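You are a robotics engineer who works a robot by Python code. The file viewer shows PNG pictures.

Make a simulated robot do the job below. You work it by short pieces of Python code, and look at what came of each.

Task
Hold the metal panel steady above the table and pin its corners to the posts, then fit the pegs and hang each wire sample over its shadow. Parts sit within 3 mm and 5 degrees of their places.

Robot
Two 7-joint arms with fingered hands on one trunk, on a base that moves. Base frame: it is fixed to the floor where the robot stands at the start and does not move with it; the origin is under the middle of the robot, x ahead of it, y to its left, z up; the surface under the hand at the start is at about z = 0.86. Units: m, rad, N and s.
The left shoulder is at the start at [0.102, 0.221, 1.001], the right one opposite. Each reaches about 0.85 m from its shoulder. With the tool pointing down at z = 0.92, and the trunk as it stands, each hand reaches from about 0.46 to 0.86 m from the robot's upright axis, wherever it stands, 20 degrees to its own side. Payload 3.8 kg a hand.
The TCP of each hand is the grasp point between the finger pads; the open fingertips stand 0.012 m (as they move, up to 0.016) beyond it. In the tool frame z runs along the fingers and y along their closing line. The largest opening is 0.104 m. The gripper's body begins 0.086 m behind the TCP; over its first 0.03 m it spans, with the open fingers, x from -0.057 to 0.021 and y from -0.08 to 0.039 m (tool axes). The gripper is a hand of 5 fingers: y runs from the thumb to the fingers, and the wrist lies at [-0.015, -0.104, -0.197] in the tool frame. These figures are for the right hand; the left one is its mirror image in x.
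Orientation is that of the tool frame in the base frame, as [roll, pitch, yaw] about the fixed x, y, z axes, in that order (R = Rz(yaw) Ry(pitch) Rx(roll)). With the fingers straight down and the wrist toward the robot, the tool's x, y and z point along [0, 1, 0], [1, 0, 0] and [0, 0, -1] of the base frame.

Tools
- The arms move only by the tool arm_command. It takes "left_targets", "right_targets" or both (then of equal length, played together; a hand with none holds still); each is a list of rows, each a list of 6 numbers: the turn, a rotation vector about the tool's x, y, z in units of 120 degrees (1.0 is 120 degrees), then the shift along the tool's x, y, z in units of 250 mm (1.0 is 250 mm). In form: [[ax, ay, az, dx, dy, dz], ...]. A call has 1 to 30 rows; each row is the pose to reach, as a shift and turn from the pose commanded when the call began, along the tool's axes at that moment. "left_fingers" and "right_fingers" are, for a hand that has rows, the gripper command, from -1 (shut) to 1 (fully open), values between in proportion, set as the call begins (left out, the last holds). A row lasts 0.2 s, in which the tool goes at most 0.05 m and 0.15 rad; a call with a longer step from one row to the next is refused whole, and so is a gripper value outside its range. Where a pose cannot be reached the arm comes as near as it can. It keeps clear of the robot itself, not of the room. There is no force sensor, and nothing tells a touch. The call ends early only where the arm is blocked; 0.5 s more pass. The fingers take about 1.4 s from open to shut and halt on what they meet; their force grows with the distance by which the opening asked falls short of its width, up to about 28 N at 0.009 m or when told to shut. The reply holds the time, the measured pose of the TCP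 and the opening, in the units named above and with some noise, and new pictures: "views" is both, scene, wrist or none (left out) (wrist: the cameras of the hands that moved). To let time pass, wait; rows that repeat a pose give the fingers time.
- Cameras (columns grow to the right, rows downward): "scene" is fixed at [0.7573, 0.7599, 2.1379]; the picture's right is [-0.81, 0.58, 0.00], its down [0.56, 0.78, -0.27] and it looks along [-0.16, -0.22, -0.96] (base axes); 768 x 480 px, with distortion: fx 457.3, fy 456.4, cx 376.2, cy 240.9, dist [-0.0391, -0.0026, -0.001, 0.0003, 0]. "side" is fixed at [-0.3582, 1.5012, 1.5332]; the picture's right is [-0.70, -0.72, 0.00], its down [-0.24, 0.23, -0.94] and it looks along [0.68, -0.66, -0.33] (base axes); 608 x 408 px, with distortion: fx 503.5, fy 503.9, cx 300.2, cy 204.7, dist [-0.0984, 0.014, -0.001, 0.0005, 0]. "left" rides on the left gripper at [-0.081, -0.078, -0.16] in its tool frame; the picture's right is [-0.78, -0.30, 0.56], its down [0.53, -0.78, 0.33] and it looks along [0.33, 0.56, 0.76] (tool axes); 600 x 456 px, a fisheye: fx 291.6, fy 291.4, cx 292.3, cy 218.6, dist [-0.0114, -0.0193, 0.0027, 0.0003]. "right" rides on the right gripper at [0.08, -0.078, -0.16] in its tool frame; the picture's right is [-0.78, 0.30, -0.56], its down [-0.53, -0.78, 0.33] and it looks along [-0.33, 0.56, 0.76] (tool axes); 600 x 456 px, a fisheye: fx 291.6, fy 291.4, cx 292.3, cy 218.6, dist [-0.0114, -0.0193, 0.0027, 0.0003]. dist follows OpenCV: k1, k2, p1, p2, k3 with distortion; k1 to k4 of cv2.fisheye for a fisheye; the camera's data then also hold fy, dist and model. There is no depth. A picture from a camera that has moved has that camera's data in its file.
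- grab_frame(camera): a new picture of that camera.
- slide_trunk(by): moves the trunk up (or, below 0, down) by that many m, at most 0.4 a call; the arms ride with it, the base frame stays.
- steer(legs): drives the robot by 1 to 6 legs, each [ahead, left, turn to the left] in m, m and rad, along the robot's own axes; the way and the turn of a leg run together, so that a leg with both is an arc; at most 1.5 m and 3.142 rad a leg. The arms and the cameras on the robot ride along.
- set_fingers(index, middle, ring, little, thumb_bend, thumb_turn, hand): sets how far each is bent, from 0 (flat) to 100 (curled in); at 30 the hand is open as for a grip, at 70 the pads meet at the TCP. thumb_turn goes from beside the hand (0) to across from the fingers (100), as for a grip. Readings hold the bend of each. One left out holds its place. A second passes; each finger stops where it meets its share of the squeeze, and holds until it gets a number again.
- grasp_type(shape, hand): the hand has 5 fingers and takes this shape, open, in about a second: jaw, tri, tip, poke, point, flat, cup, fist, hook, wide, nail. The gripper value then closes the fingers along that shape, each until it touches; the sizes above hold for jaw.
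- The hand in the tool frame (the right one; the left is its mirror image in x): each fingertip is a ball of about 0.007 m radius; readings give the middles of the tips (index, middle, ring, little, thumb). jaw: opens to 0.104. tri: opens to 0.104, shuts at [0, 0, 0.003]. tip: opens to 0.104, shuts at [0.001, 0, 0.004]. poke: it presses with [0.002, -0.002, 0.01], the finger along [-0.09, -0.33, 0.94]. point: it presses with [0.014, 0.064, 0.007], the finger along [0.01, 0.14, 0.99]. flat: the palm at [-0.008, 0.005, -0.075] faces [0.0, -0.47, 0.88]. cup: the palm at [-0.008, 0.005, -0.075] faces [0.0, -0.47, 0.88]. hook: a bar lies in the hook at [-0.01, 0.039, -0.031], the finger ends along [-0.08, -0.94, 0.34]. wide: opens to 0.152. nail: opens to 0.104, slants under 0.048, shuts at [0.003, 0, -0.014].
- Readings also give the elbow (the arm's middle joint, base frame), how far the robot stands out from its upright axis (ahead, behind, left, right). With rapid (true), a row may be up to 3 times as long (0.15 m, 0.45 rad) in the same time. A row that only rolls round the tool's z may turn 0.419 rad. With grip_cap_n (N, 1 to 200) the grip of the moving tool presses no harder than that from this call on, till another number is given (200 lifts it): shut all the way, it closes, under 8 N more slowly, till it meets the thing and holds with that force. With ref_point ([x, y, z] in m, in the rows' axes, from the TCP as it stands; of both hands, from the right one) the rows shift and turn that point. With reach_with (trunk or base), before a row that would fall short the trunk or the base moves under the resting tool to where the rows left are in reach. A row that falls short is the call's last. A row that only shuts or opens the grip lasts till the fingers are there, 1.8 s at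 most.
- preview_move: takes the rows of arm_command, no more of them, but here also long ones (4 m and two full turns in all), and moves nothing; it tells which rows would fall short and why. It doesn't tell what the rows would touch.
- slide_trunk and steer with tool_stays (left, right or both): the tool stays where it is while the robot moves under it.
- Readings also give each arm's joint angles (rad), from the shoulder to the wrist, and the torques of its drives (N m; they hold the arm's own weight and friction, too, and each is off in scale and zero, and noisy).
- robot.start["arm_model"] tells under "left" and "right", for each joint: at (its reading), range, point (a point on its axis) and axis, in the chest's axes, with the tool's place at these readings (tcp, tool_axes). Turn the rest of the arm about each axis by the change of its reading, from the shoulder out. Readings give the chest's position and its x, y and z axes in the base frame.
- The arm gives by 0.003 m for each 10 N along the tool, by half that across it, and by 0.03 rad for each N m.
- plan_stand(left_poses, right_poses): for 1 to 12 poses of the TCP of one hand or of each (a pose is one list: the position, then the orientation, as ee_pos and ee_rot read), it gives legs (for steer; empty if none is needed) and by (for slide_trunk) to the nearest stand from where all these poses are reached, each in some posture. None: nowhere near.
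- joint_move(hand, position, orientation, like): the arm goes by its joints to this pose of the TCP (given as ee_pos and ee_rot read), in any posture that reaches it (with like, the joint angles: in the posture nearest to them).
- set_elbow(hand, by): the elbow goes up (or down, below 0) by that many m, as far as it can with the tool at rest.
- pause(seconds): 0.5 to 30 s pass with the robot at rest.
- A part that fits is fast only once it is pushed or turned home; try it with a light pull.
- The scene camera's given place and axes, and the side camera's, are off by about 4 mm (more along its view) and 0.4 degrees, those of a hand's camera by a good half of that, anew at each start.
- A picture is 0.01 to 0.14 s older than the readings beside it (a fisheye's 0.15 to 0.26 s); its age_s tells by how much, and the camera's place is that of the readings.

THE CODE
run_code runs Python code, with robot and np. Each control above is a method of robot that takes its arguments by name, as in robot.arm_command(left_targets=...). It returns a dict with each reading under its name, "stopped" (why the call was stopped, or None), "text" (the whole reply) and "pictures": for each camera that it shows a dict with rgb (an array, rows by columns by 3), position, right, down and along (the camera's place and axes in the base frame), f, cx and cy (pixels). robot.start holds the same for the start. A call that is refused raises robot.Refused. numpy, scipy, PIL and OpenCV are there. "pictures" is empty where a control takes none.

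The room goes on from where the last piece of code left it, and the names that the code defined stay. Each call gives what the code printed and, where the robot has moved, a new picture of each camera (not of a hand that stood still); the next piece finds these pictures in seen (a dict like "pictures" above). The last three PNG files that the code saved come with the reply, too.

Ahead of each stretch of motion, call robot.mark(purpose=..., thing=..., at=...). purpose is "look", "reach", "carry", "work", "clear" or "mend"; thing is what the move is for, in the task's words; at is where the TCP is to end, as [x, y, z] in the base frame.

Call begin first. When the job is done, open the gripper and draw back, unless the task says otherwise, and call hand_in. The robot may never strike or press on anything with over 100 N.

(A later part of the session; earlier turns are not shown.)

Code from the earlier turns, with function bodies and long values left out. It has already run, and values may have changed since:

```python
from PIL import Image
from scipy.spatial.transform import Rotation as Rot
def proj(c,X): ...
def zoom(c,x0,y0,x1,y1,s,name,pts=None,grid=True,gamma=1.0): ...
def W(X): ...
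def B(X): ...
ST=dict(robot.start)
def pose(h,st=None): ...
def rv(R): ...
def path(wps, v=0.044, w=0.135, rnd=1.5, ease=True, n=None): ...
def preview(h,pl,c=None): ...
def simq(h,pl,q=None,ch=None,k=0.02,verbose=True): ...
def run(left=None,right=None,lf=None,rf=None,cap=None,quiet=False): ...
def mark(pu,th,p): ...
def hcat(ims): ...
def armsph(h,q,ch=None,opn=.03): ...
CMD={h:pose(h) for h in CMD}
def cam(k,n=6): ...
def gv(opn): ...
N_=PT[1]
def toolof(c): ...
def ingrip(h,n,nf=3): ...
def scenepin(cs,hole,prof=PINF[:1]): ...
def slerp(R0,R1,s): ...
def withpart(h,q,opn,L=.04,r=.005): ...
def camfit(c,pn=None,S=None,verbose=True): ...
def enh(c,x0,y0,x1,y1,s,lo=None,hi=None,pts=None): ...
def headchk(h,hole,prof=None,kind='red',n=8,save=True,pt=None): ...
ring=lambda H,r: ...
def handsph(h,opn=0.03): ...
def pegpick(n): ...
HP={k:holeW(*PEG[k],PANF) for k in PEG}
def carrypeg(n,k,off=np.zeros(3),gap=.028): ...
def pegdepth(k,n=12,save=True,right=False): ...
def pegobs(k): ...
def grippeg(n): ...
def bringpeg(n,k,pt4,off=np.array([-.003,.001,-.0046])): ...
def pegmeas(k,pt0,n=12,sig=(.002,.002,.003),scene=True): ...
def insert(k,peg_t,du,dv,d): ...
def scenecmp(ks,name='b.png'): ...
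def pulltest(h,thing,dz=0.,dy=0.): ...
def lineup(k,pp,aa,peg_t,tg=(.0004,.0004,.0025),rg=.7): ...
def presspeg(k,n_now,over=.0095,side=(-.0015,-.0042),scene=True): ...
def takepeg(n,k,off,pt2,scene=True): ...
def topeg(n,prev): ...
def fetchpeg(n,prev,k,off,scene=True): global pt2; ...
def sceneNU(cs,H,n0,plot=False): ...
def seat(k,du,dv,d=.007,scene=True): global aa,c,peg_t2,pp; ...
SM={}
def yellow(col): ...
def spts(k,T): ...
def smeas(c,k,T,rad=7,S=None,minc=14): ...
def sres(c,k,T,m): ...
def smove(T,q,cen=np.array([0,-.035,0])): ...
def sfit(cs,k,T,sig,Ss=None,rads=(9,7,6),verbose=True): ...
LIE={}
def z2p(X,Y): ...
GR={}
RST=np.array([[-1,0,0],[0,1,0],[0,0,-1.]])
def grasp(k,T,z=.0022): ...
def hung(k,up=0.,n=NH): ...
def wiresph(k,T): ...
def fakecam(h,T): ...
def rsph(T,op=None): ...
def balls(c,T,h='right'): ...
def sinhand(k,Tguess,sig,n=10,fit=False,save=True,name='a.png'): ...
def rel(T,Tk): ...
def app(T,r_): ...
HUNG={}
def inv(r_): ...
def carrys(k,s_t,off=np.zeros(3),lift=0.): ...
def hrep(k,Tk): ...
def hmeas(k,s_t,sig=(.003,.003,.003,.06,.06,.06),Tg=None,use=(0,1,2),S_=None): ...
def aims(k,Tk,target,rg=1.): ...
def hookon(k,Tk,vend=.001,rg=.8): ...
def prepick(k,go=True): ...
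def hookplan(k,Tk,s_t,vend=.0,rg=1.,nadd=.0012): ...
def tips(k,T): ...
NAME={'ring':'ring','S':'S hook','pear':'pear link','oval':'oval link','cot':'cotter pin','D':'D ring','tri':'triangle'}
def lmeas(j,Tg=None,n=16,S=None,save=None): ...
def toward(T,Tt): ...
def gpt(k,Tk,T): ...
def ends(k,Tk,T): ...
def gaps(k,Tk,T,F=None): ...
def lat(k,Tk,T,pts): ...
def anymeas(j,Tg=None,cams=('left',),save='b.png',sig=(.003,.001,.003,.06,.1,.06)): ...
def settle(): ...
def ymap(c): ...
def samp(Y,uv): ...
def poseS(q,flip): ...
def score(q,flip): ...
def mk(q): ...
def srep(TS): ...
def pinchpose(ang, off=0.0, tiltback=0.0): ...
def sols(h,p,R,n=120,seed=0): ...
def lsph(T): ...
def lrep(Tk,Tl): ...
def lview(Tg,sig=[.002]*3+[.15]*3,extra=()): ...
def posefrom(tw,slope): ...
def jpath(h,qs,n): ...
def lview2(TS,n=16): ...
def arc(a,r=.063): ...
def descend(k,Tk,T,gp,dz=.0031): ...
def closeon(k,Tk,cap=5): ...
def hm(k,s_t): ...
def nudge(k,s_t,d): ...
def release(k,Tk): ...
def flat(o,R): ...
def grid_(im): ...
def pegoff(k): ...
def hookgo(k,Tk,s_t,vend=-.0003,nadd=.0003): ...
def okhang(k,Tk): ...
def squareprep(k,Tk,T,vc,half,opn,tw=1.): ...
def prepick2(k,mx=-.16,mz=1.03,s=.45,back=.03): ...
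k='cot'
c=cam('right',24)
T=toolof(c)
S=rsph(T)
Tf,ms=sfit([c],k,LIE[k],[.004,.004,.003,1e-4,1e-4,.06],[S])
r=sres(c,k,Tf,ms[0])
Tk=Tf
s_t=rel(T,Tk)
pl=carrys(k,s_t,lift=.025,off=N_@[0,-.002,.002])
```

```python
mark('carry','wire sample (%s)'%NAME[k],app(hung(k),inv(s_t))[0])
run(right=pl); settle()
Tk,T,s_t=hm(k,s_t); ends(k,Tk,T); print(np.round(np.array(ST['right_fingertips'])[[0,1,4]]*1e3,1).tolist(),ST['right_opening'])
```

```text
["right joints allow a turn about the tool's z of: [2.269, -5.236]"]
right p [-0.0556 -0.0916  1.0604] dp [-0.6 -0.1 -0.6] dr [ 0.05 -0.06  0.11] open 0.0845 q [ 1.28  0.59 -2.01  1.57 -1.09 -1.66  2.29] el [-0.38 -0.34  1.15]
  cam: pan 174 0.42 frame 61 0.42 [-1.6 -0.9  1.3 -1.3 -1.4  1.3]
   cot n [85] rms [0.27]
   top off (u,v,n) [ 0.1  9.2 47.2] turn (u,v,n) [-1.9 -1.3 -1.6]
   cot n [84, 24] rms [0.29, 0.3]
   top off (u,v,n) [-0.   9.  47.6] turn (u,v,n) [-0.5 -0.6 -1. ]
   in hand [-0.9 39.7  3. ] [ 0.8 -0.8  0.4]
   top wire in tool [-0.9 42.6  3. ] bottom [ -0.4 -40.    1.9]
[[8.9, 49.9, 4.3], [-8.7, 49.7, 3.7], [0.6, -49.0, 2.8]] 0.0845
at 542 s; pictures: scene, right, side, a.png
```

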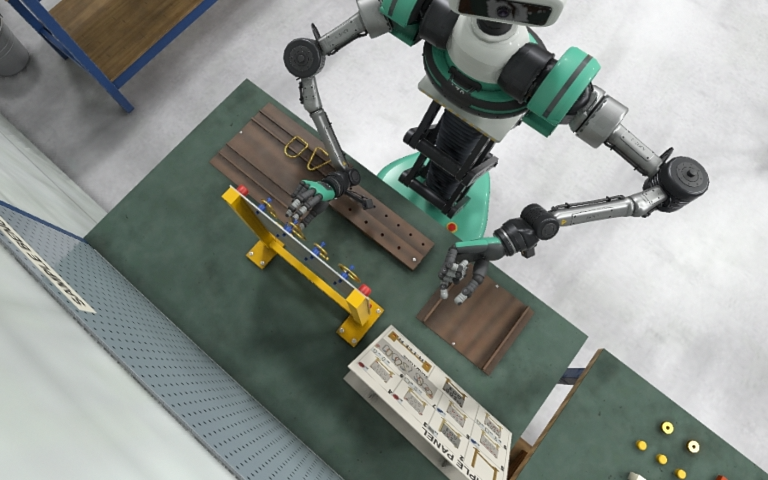

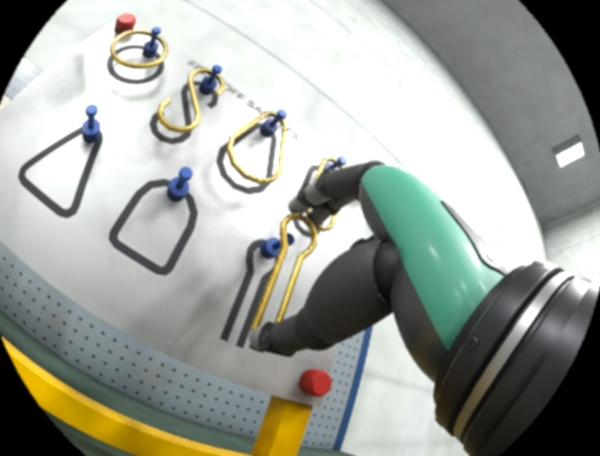

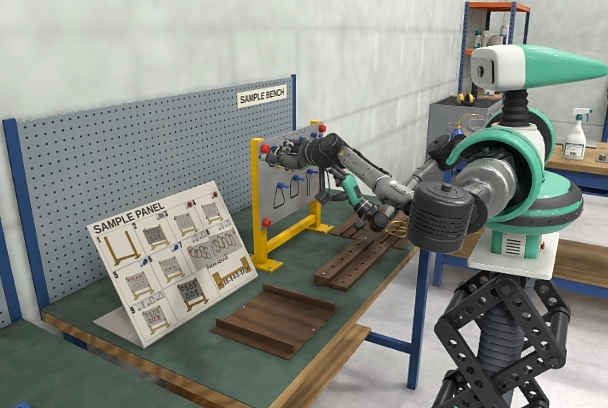

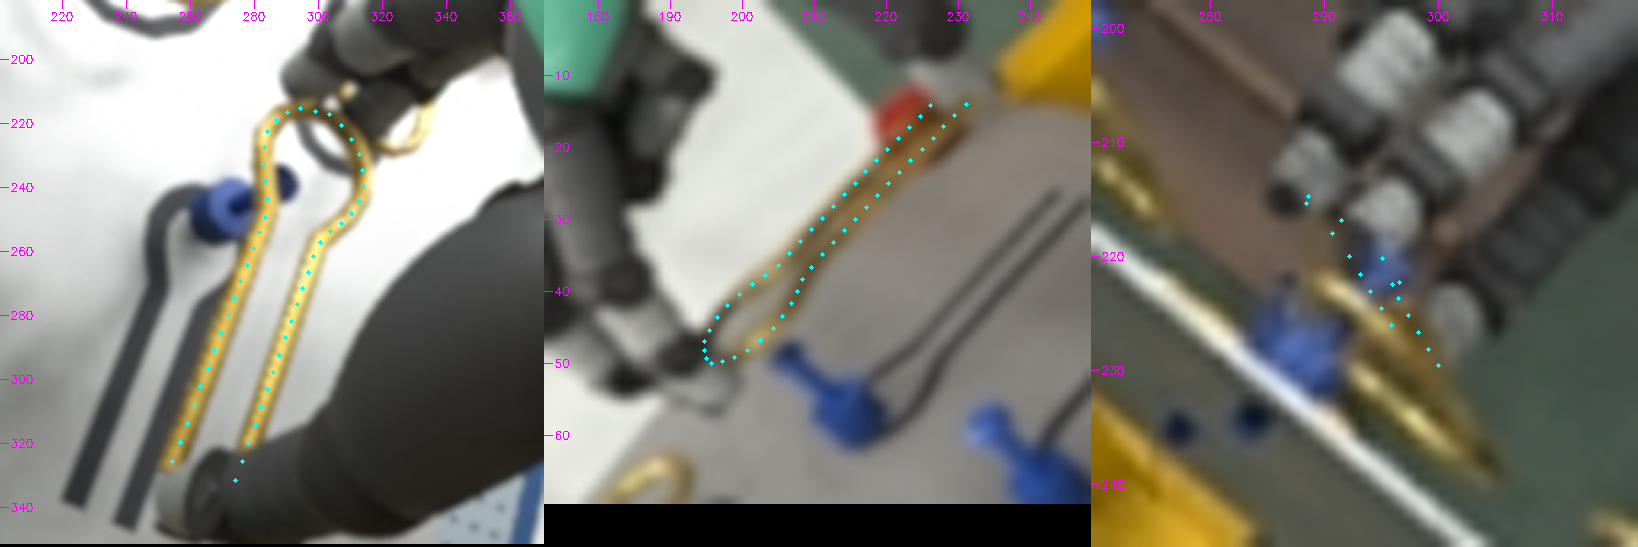

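```python
lag=pose('right')[0]-CMD['right'][0]-np.array([-.0003,0,.0004]); print(np.round(lag*1e3,1))
pl=hookplan(k,(Tk[0]-.75*lag,Tk[1]),s_t,vend=-.0003,nadd=.0003)
print({j:np.round(N_.T@(HP[j]-HP['cot'])*1e3,1).tolist() for j in HP})
print('oval bottom',np.round((N_.T@(spts('oval',HUNG['oval'])-HP['cot']).T).T[np.argmin(SM['oval'][0][:,1])]*1e3,1))
print('pear bottom',np.round((N_.T@(spts('pear',HUNG['pear'])-HP['cot']).T).T[np.argmin(SM['pear'][0][:,1])]*1e3,1))
o=simq('right',pl,verbose=False)
for j in ('oval','pear'):
    Wj=wiresph(j,HUNG[j])
    for opn in (GR[k][1],GR[k][1]+.014):
        ds=[]
        for q in o:
            S=armsph('right',q[:7],opn=opn); d=np.linalg.norm(S[:,None,:3]-Wj[None,:,:3],axis=2)-S[:,None,3]-Wj[None,:,3]; ds.append(d.min())
        print(j,round(opn,3),np.round(np.array(ds)*1e3,0))
```

```text
[-0.7 -0.1 -0.8]
5 rows, margin 0.38 err 0.0000 q end [ 1.14  0.58 -1.82  1.43 -1.22 -1.52  2.32]
clear: {'peg_cotk': (-2, 4), 'trayR': (0, 4), 'peg_cot': (5, 4), 'arm': (13, 2), 'trayB': (15, 4), 'panel': (17, 3), 'board': (19, 4), 'table': (27, 4)}
  tip 0 [-9.7  9.2 20.7]
  tip 1 [ 7.9  9.1 21.1]
  tip 4 [ -0.7 -89.6  20.7]
{'ring': [-207.0, 116.0, -0.0], 'S': [-129.0, 116.0, -0.0], 'pear': [-51.0, 116.0, -0.0], 'oval': [27.0, 116.0, -0.0], 'tri': [-180.0, 0.0, -0.0], 'D': [-90.0, 0.0, -0.0], 'cot': [0.0, 0.0, 0.0]}
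oval bottom [26.7 35.  20.6]
pear bottom [-52.   36.9  21. ]
oval 0.088 [24. 18. 13. 15. 16.]
oval 0.102 [21. 13.  9. 11. 13.]
pear 0.088 [35. 31. 28. 30. 32.]
pear 0.102 [31. 26. 24. 26. 28.]
at 542 s; pictures: none, as the robot has not moved
```

```python
S=armsph('right',ST['right_joint angles'],opn=.086)
idx=np.argsort(S[:,2]-S[:,3])[:5]; print(idx,np.round(S[idx],3))
Tp=pose('right'); print(np.round((S[idx,:3]-Tp[0])@Tp[1],3))
cs=cam('side',16); cl=cam('left',8); cc=cam('scene',8)
u,v=proj(cs,B(S[idx[:1],:3]))[0]; a=zoom(cs,u-45,v-45,u+45,v+45,7,None,proj(cs,B(S[idx,:3])))
u,v=proj(cc,B(S[idx[:1],:3]))[0]; b=zoom(cc,u-45,v-45,u+45,v+45,7,None,proj(cc,B(S[idx,:3])))
Image.fromarray(hcat([a,b])).save('a.png'); Image.fromarray(cl['rgb']).resize((1200,912)).save('b.png')
```

```text
[26 25 29 27 24] [[-0.251 -0.104  0.956  0.055]
 [-0.212 -0.105  0.986  0.042]
 [-0.271 -0.139  0.985  0.04 ]
 [-0.224 -0.004  0.977  0.025]
 [-0.186 -0.105  1.006  0.042]]
[[-0.014 -0.103 -0.196]
 [-0.014 -0.074 -0.157]
 [-0.048 -0.074 -0.216]
 [ 0.086 -0.084 -0.169]
 [-0.014 -0.054 -0.131]]
at 542 s; pictures: a.png, b.png
```

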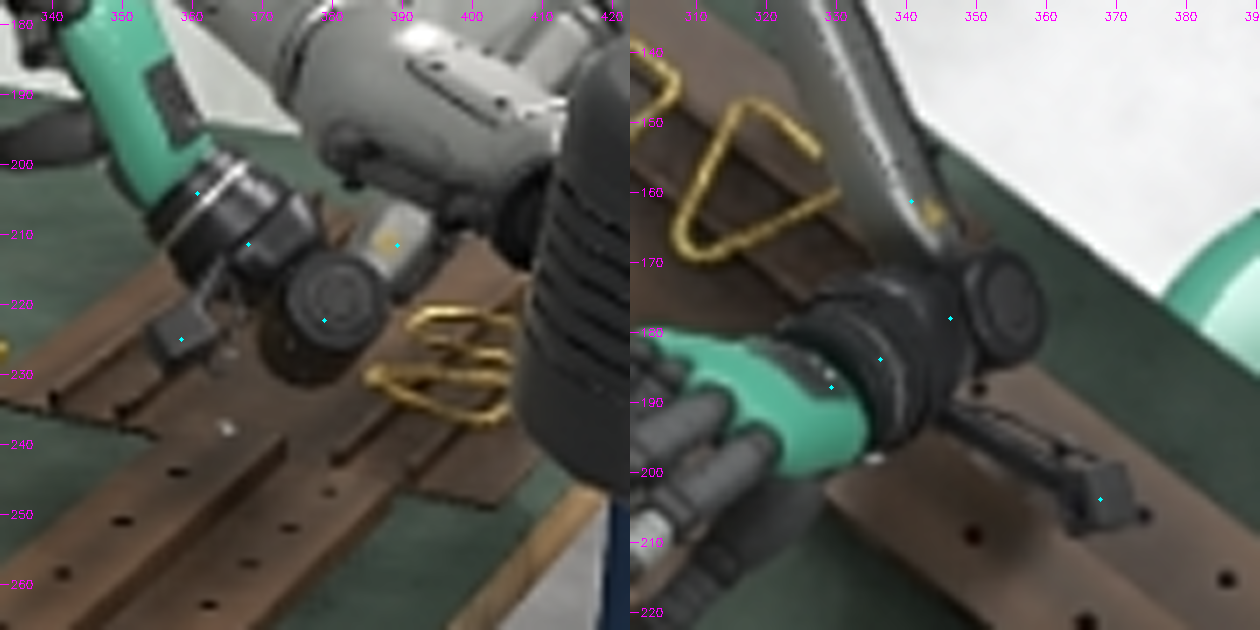

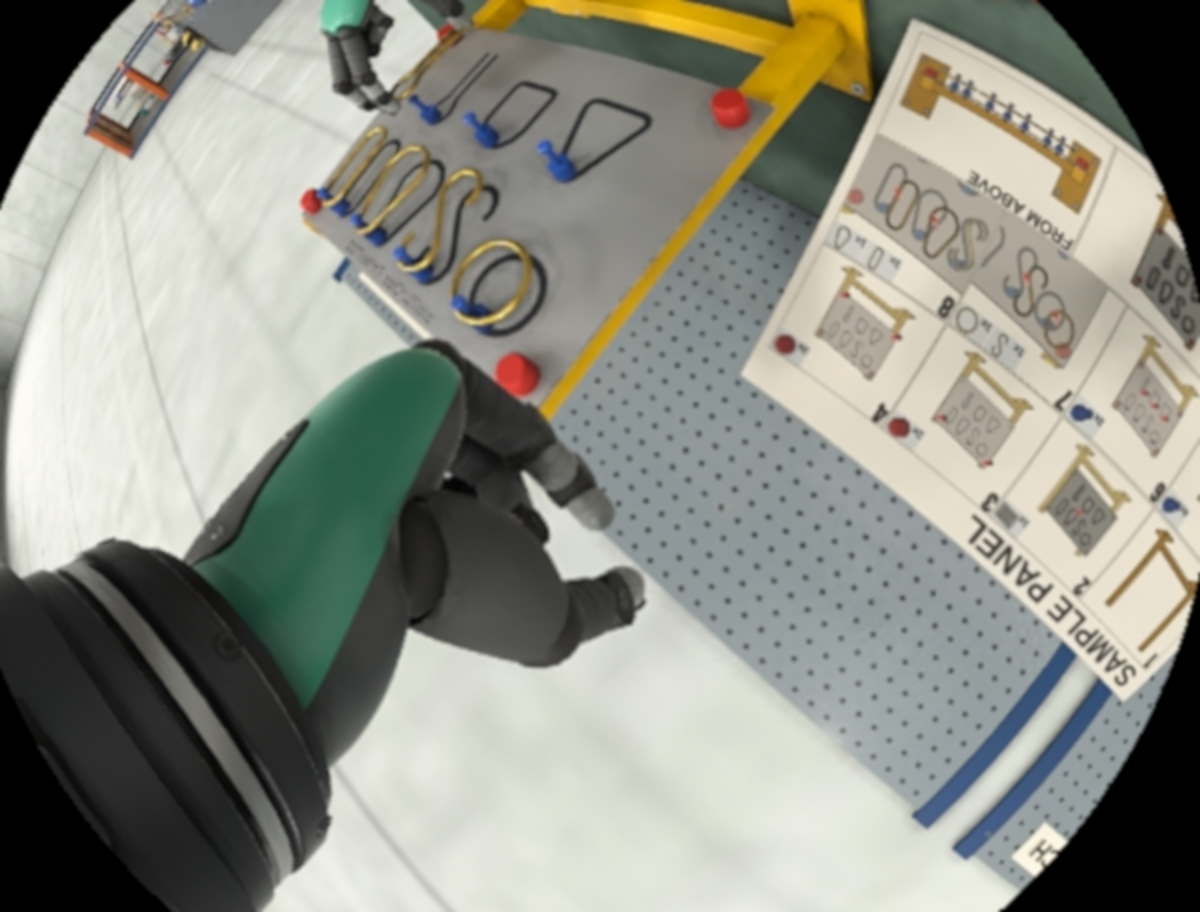

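```python
Tk,T,s_t=hookgo(k,Tk,s_t); print(okhang(k,Tk))
```

```text
5 rows, margin 0.38 err 0.0000 q end [ 1.14  0.58 -1.82  1.43 -1.22 -1.52  2.32]
clear: {'peg_cotk': (-2, 4), 'trayR': (0, 4), 'peg_cot': (5, 4), 'arm': (13, 2), 'trayB': (15, 4), 'panel': (17, 3), 'board': (19, 4), 'table': (27, 4)}
  tip 0 [-9.7  9.2 20.7]
  tip 1 [ 7.9  9.1 21.1]
  tip 4 [ -0.7 -89.6  20.7]
["right joints allow a turn about the tool's z of: [2.094, -5.585]"]
right p [-0.0279 -0.0934  1.0514] dp [ 0.8 -0.9  0.3] dr [-0.23  0.03 -0.08] open 0.0846 q [ 1.26  0.55 -1.99  1.44 -1.1  -1.6   2.35] el [-0.38 -0.32  1.14]
  cam: pan 171 0.37 frame 47 0.43 [-0.2 -2.4  1.2  1.8 -1.1  2.2]
   cot n [80] rms [0.19]
   top off (u,v,n) [ 0.3 -0.6 22.8] turn (u,v,n) [1.3 1.2 1.3]
   cot n [80, 19] rms [0.19, 0.17]
   top off (u,v,n) [ 0.3 -0.6 22.8] turn (u,v,n) [1.5 1.3 1.4]
   in hand [-0.4 39.8  2.2] [-0.8  0.6 -0.7]
  tip 0 [-9.1  9.4 20.9] gap to collar 3.3
  tip 1 [ 8.5  9.4 21.3] gap to collar 3.4
  tip 4 [  0.3 -88.2  20.4] gap to collar 73.6
False
at 545 s; pictures: scene, right, side, a.png
```

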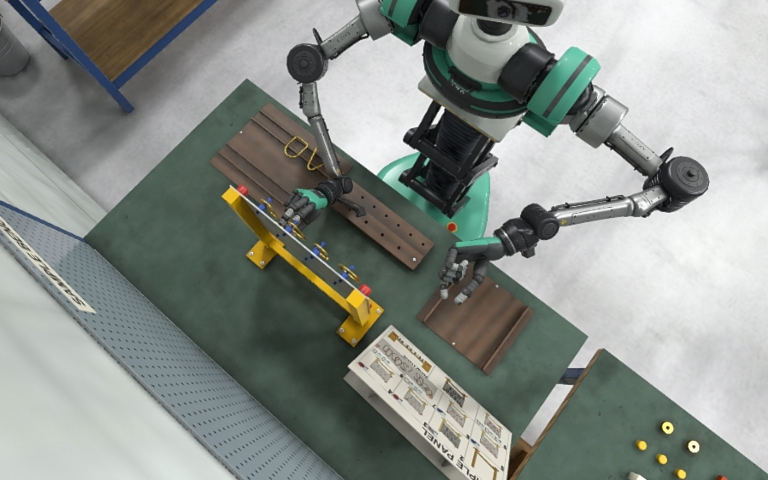

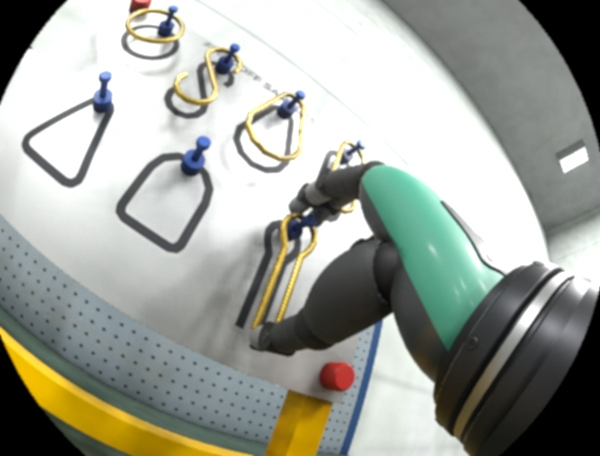

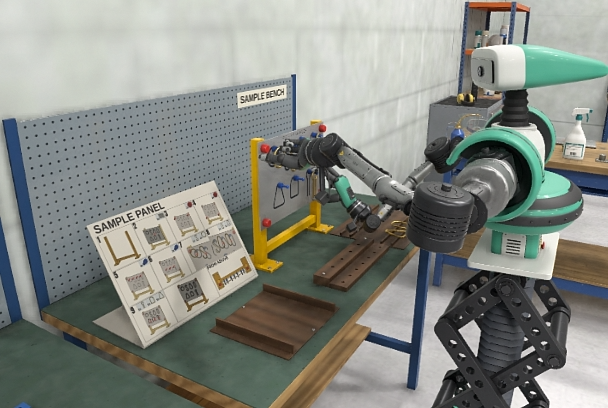

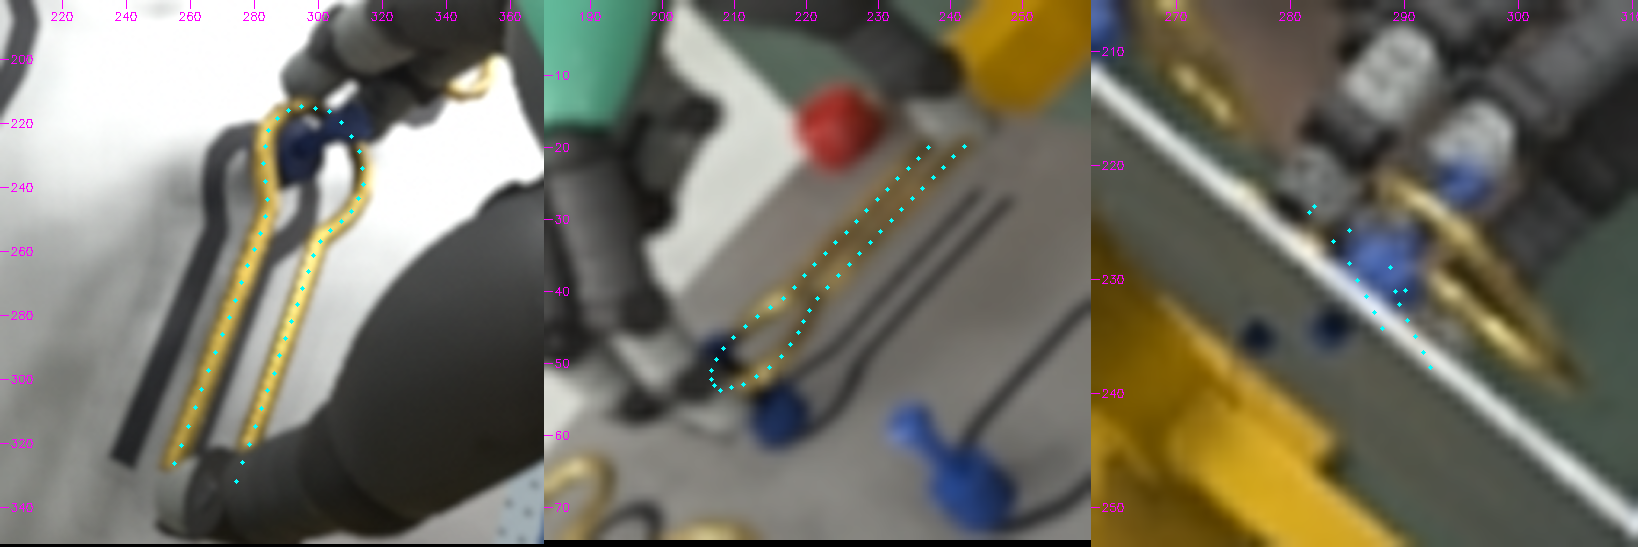

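```python
Tk,T,s_t=nudge(k,s_t,[0,.1,-1.1]); print(okhang(k,Tk))
```

```text
["right joints allow a turn about the tool's z of: [2.094, -5.585]"]
  cam: pan 174 0.36 frame 48 0.42 [-0.1 -1.9  1.6  0.6 -1.2  1.1]
   cot n [80] rms [0.19]
   top off (u,v,n) [-0.  -0.9 22.6] turn (u,v,n) [1.  1.3 0.8]
   cot n [80, 20] rms [0.19, 0.16]
   top off (u,v,n) [ 0.1 -0.7 22.3] turn (u,v,n) [1.3 1.2 1. ]
   in hand [-0.7 39.7  2. ] [-0.5  0.5 -0.3]
  tip 0 [-9.6  9.4 20.3] gap to collar 2.9
  tip 1 [ 8.   9.4 20.7] gap to collar 2.7
  tip 4 [ -0.3 -88.2  19.8] gap to collar 73.6
True
at 546 s; pictures: scene, right, side, a.png
```

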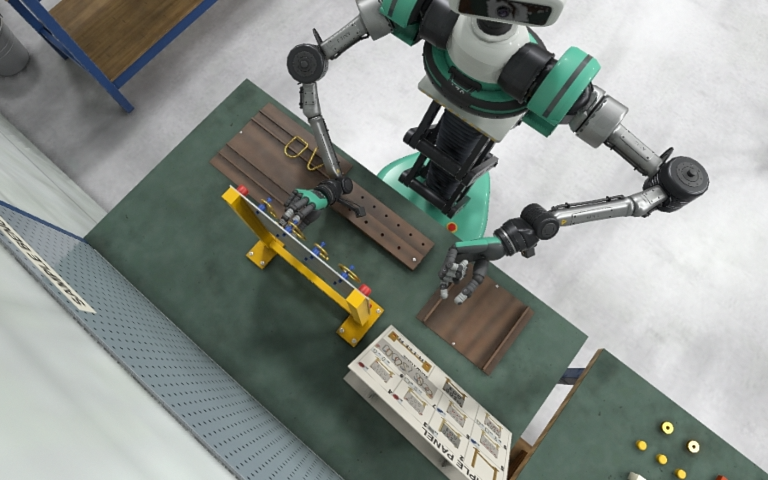

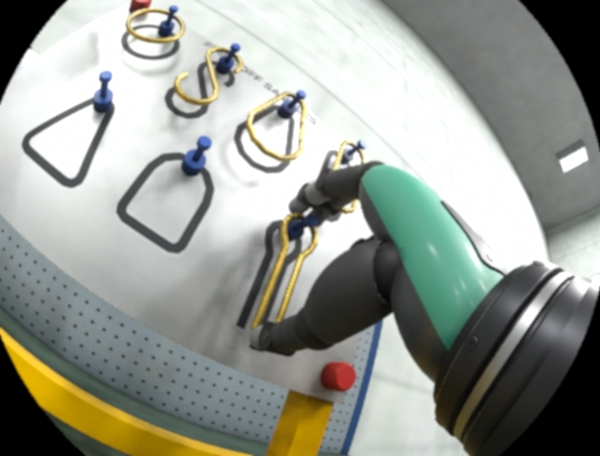

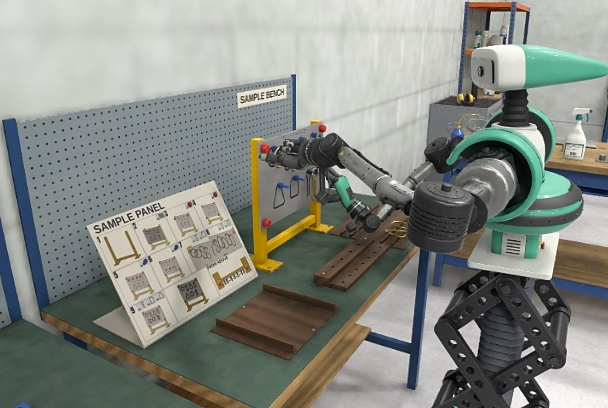

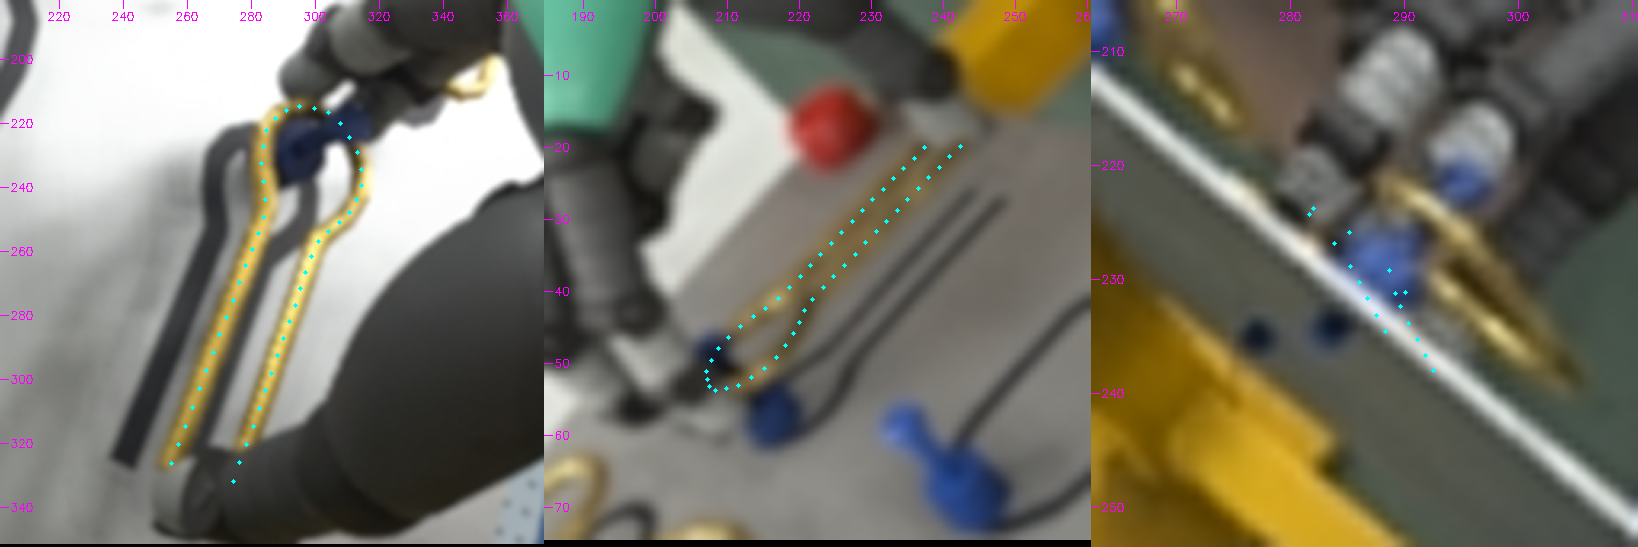

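```python
Tk,T=release(k,Tk)
```

```text
["right joints allow a turn about the tool's z of: [2.094, -5.585]"]
  cam: pan 176 0.33 frame 48 0.36 [-0.2 -2.1  1.6  0.3 -1.1  1.3]
   cot n [84] rms [0.19]
   top off (u,v,n) [ 0.7 -0.1 21.3] turn (u,v,n) [1.1 1.7 0.5]
   cot n [84, 22] rms [0.21, 0.2]
   top off (u,v,n) [ 0.1 -1.  22.6] turn (u,v,n) [1.7 2.6 0.8]
   tip-wire gaps [4.8, 5.5, 6.9]
at 548 s; pictures: scene, right, side, a.png
```

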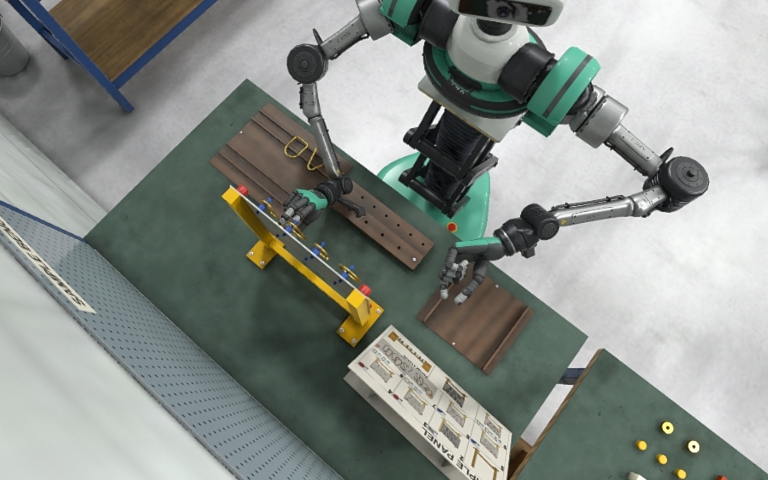

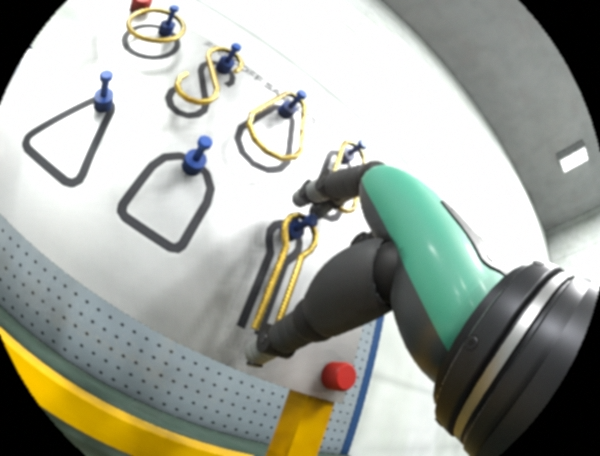

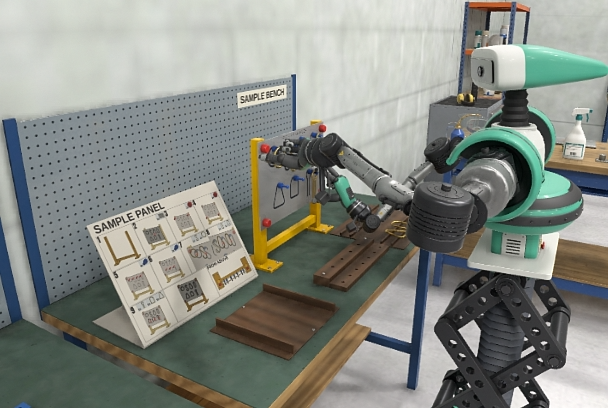

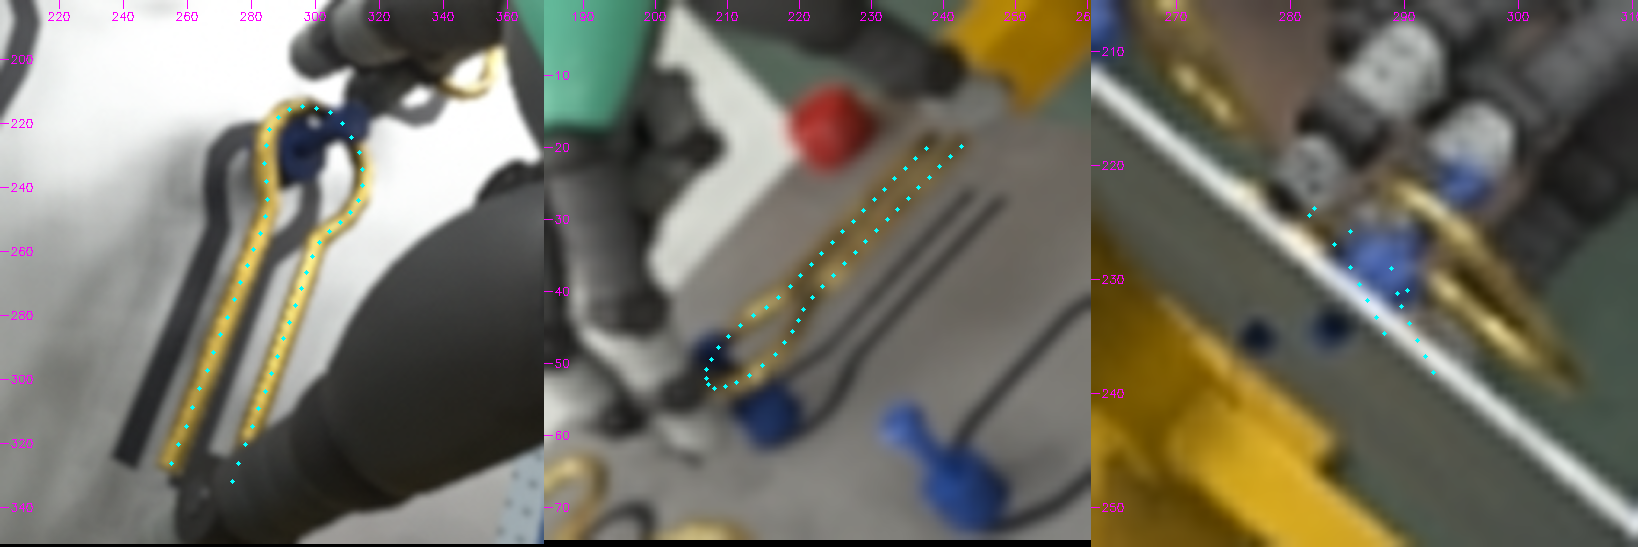

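```python
def plumb(j,Tg=None,n=12,cams=('right','left')):
    SA=armsph('right',ST['right_joint angles'],opn=ST['right_opening']); cs_=[];Ss=[]
    for nm in cams:
        if nm=='left': cs_.append(camfit(cam('left',16),S=SA,verbose=False)); Ss.append(SA)
        else:
            c=camfit(cam('right',n),verbose=False); cs_.append(c); Ss.append(rsph(toolof(c)))
    T0=hung(j) if Tg is None else Tg
    sig=[.002,.0007,.003,.003,.1,.04 if j!='ring' else 1e-4]
    for sel in ([0],[0,1])[:len(cams)]:
        Tj,ms=sfit([cs_[i] for i in sel],j,T0,sig,[Ss[i] for i in sel]); hrep(j,Tj)
    return Tj
Tk=plumb('cot')
HUNG['cot']=Tk
pl=prepick('D'); preview('right',pl)
```

```text
cot n [84] rms [0.19]
   top off (u,v,n) [ 0.9  0.  21.1] turn (u,v,n) [0.  1.6 0. ]
   cot n [84, 21] rms [0.21, 0.28]
   top off (u,v,n) [ 0.2 -1.  22.5] turn (u,v,n) [0.1 2.7 0. ]
17 rows, margin 0.09 err 0.0000 j6 max -0.74 q end [ 1.1   1.66 -1.51  2.25  0.72 -0.74  1.02]
clear: {'board': (29, 13), 'trayB': (35, 0)}
every row is in reach
right fingertips at the last pose, as now bent (base frame): [[0.644, 0.114, 0.916], [0.65, 0.097, 0.915], [0.591, 0.065, 0.975], [0.593, 0.053, 0.981], [0.534, 0.076, 0.917]]
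at 548 s; pictures: scene, side
```

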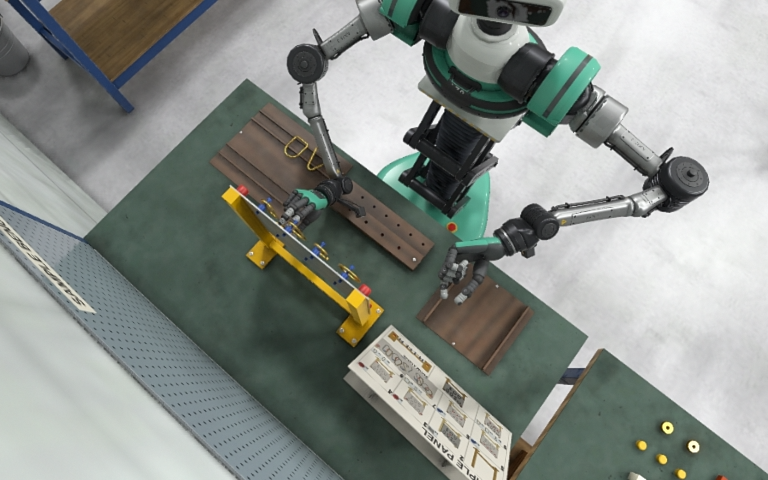

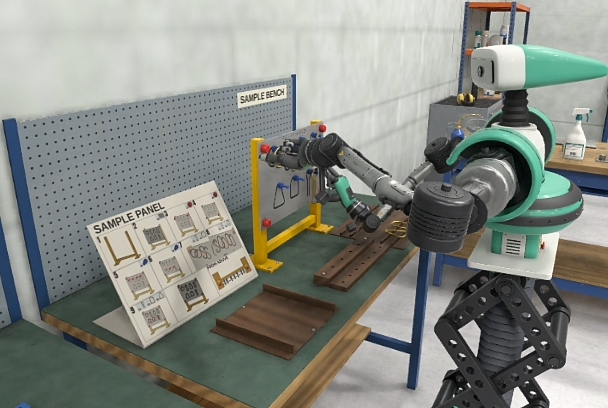

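```python
k='D'
mark('reach','wire sample (%s)'%NAME[k],grasp(k,LIE[k])[0])
run(right=pl); settle()
Tk,T,gp,c=sinhand(k,LIE[k],[.004,.004,.003,1e-4,1e-4,.06],n=6)
P=SM[k][0]; print(np.round(P[::4]*1e3,1).tolist())
```

```text
["right joints allow a turn about the tool's z of: [2.094, -3.665]"]
right p [-0.256  -0.3179  0.9192] dp [-2.7 -0.9 -0.5] dr [-0.18 -0.02 -0.08] open 0.0979 q [ 1.53  1.67 -1.92  2.26  0.72 -0.77  0.99] el [-0.62 -0.49  1.24]
   D n [93] rms [0.19]
   grasp point in tool [-0.3  0.6 41.5] turn [-0.   0.1 -0.1]
[[0.0, 6.0], [7.7, 3.7], [14.6, -0.2], [20.1, -6.1], [22.8, -13.6], [24.1, -21.6], [24.0, -29.6], [24.0, -37.7], [24.1, -45.8], [23.8, -53.8], [19.1, -59.8], [11.1, -60.5], [3.0, -60.4], [-5.0, -60.4], [-13.1, -60.5], [-20.9, -58.9], [-24.0, -51.8], [-24.1, -43.8], [-24.1, -35.7], [-24.0, -27.6], [-24.1, -19.6], [-22.3, -11.7], [-18.9, -4.5], [-13.2, 1.2], [-5.8, 4.3]]
at 552 s; pictures: scene, right, side, a.png
```

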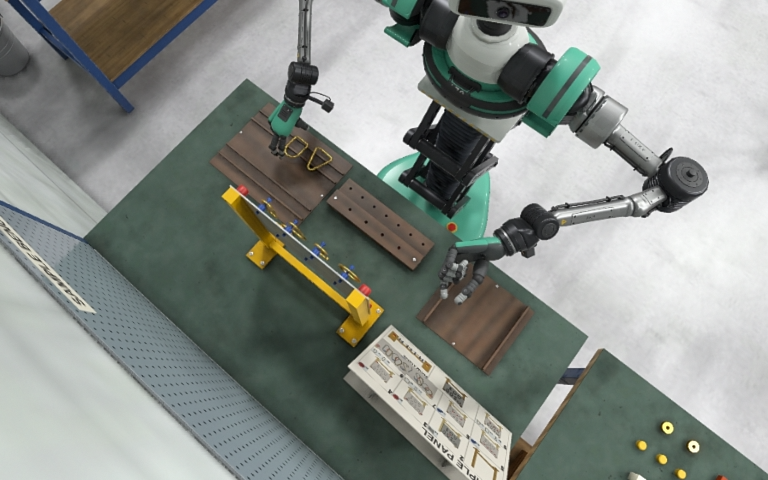

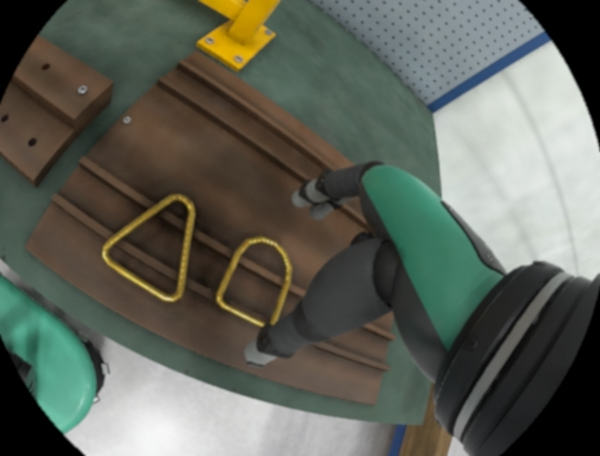

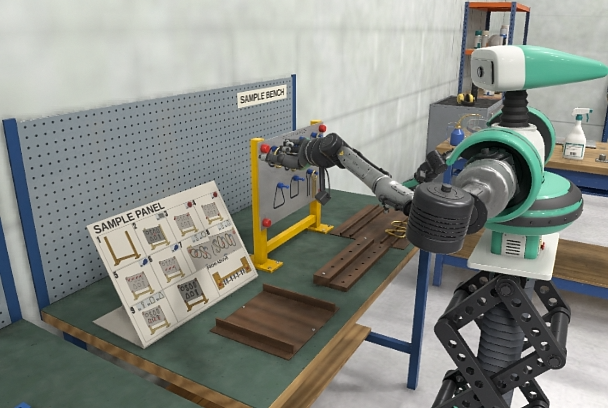

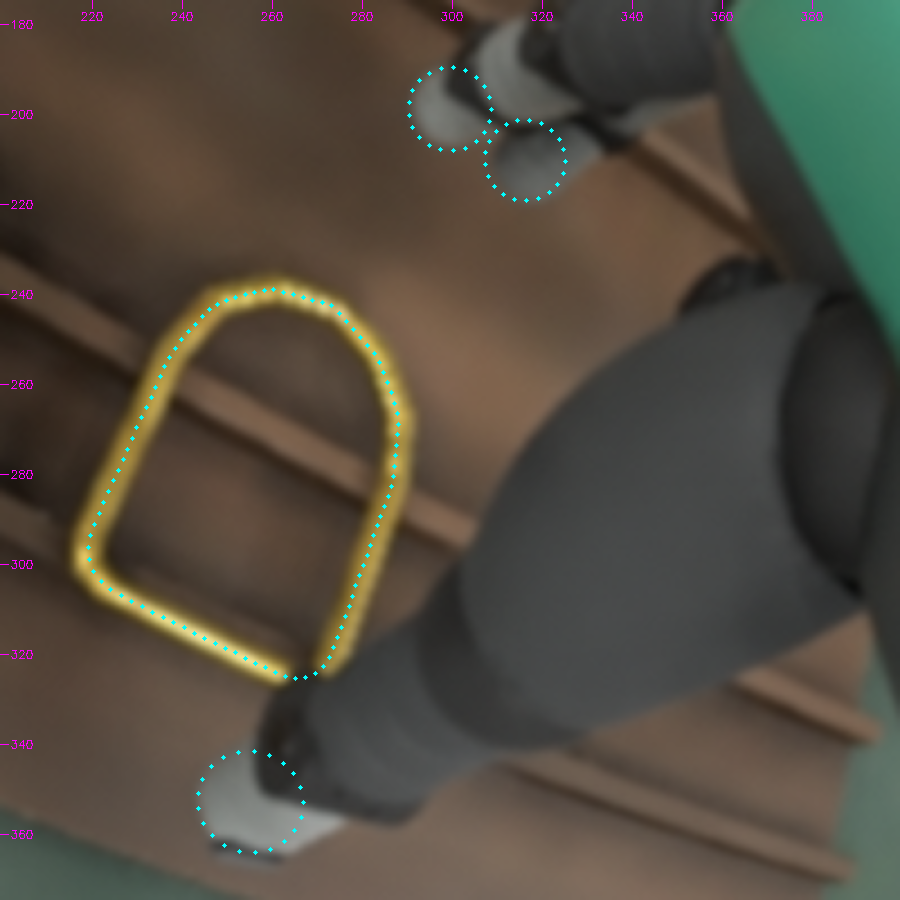

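```python
def descend2(k,Tk,T,gp,dz=.0028,rf=None,lw=.6):
    p,R=CMD['right']; yaw=rv(T[1].T@Tk[1]@RST)[2]
    lag=pose('right')[0]-p-np.array([-.0005,0,.001])
    R1=R@Rot.from_rotvec([0,0,yaw]).as_matrix()
    p1=p+R@(gp-[0,.0003,dz])+lw*lag*[1,1,.5]; p1[2]=max(p1[2],.8762)
    print('to',np.round(p1,4))
    run(right=path([(p,R),(p1+[0,0,.012],R1,.016),(p1,R1,.007)],rnd=1),rf=rf); settle()
    r=sinhand(k,Tk,[.004,.004,.004,1e-4,1e-4,.06]); ends(k,r[0],r[1]); return r
Tk,T,gp,c=descend2(k,Tk,T,gp,dz=.0032,rf=gv(GR[k][1]+.013))
print(np.round(np.array(ST['right_fingertips'])[[0,1,4]]*1e3,1).tolist(),ST['right_opening'])
```

```text
to [-0.2543 -0.3175  0.8809]
["right joints allow a turn about the tool's z of: [2.094, -0.349]"]
right p [-0.2544 -0.3184  0.8791] dp [-0.1 -1.  -1.8] dr [-0.18 -0.02 -0.16] open 0.0836 q [ 1.46  1.6  -1.98  2.19  0.58 -0.7   1.12] el [-0.6  -0.49  1.23]
   D n [72] rms [0.3]
   grasp point in tool [ 0.8 -0.3  2.5] turn [-0.1  0.1  0.2]
   top wire in tool [ 0.6 31.7  2.4] bottom [  0.9 -32.2   2.5]
[[8.6, 47.9, 3.4], [-8.4, 48.1, 4.2], [-0.2, -49.5, 2.7]] 0.0836
at 554 s; pictures: scene, right, side, a.png
```

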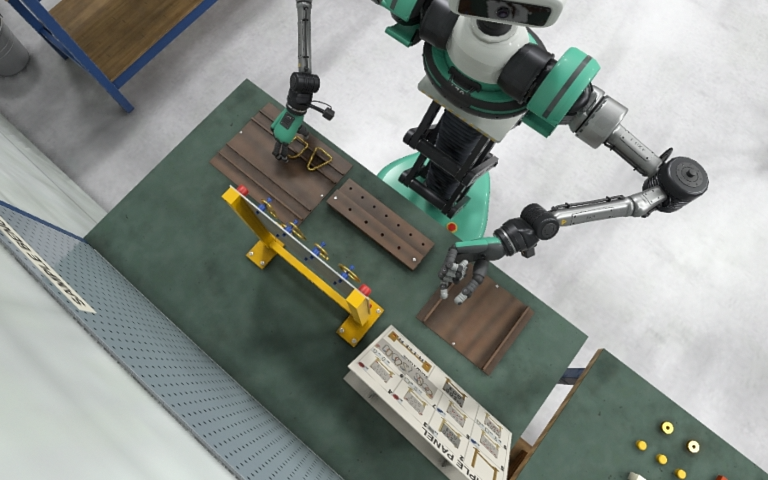

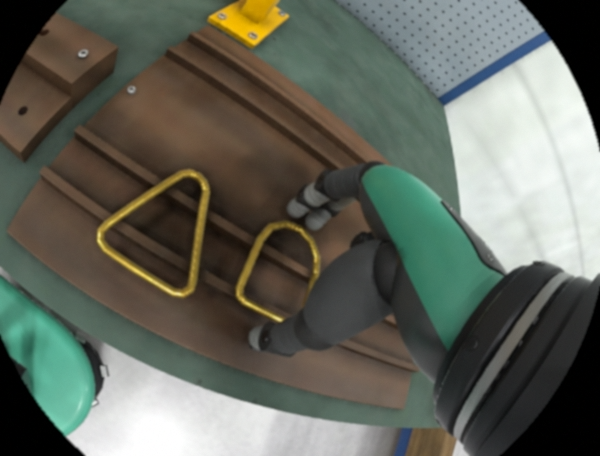

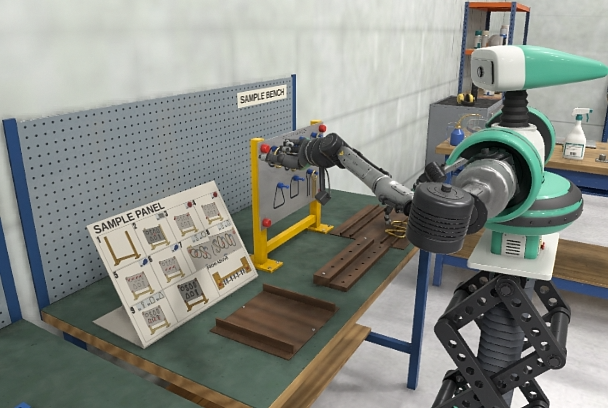

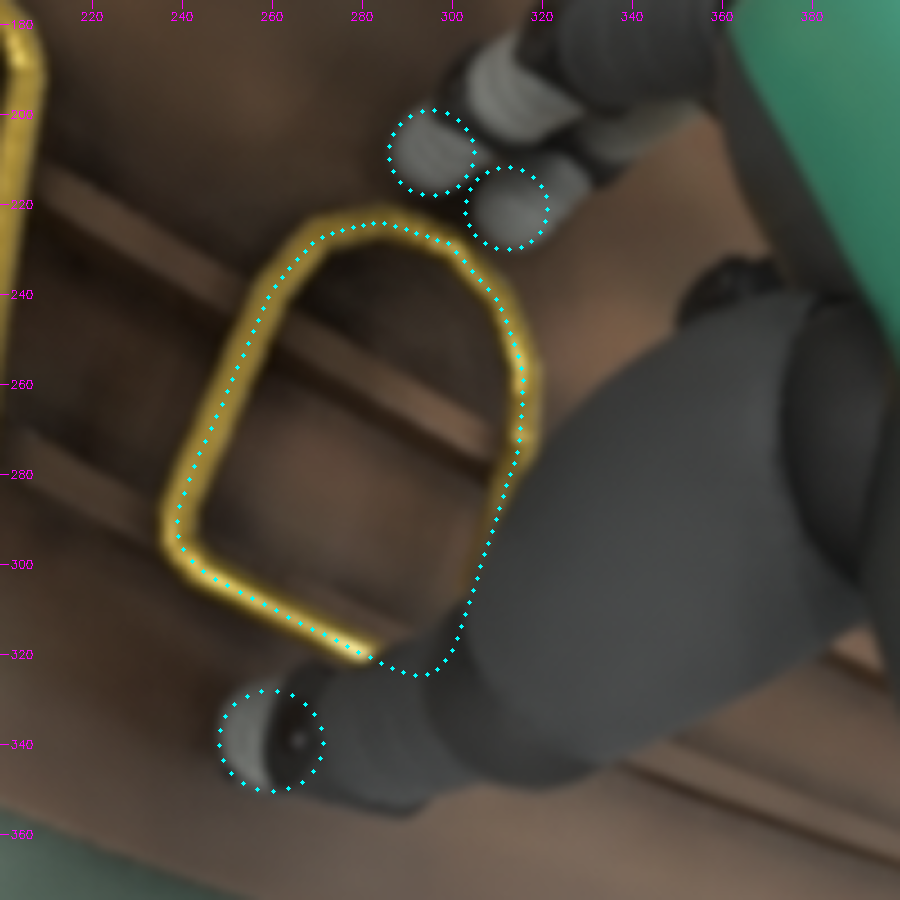

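```python
Tk,T,gp,c=closeon(k,Tk)
s_t=rel(T,Tk)
pl=carrys(k,s_t,lift=.025,off=N_@[0,-.002,.002]); preview('right',pl)
o=simq('right',pl)
```

```text
["right joints allow a turn about the tool's z of: [2.094, -0.349]"]
right p [-0.2544 -0.3184  0.8791] dp [-0.1 -1.  -1.8] dr [-0.23 -0.01 -0.33] open 0.0667 q [ 1.46  1.6  -1.98  2.19  0.58 -0.7   1.12] el [-0.6  -0.49  1.23]
[[8.5, 38.0, 3.6], [-9.2, 37.8, 3.4], [0.4, -42.3, 3.2]] 0.0652
   D n [69] rms [0.33]
   grasp point in tool [ 0.3 -0.4  4. ] turn [-1.6 -1.4 -0.5]
   top wire in tool [ 0.6 31.5  3.1] bottom [  0.  -32.3   4.9]
16 rows, margin 0.14 err 0.0000 j6 max -0.70
clear: {'peg_Dk': (18, 12), 'arm': (29, 12)}
every row is in reach
right fingertips at the last pose, as now bent (base frame): [[0.697, 0.458, 1.113], [0.702, 0.44, 1.112], [0.644, 0.406, 1.069], [0.641, 0.394, 1.068], [0.696, 0.449, 1.033]]
[ 1.44  1.63 -1.9   2.21  0.65 -0.72  1.05] err 0.000 0.00 elbow [-0.61 -0.49  1.23] m 0.30
[ 1.4   1.61 -1.87  2.32  0.31 -0.75  1.35] err 0.000 0.00 elbow [-0.61 -0.49  1.23] m 0.19
[ 1.33  1.48 -1.85  2.38 -0.15 -0.91  1.71] err 0.000 0.00 elbow [-0.57 -0.48  1.22] m 0.14
[ 1.23  1.29 -1.81  2.35 -0.47 -1.14  1.88] err 0.000 0.00 elbow [-0.52 -0.47  1.2 ] m 0.17
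[ 1.13  1.05 -1.75  2.22 -0.74 -1.32  1.92] err 0.000 0.00 elbow [-0.47 -0.43  1.16] m 0.29
[ 1.05  0.78 -1.69  1.99 -1.   -1.44  1.94] err 0.000 0.00 elbow [-0.43 -0.38  1.12] m 0.53
[ 1.02  0.52 -1.65  1.67 -1.23 -1.48  2.01] err 0.000 0.00 elbow [-0.4  -0.31  1.09] m 0.53
[ 1.    0.46 -1.59  1.54 -1.28 -1.43  2.06] err 0.000 0.00 elbow [-0.4  -0.3   1.09] m 0.58
at 556 s; pictures: scene, right, side, a.png
```

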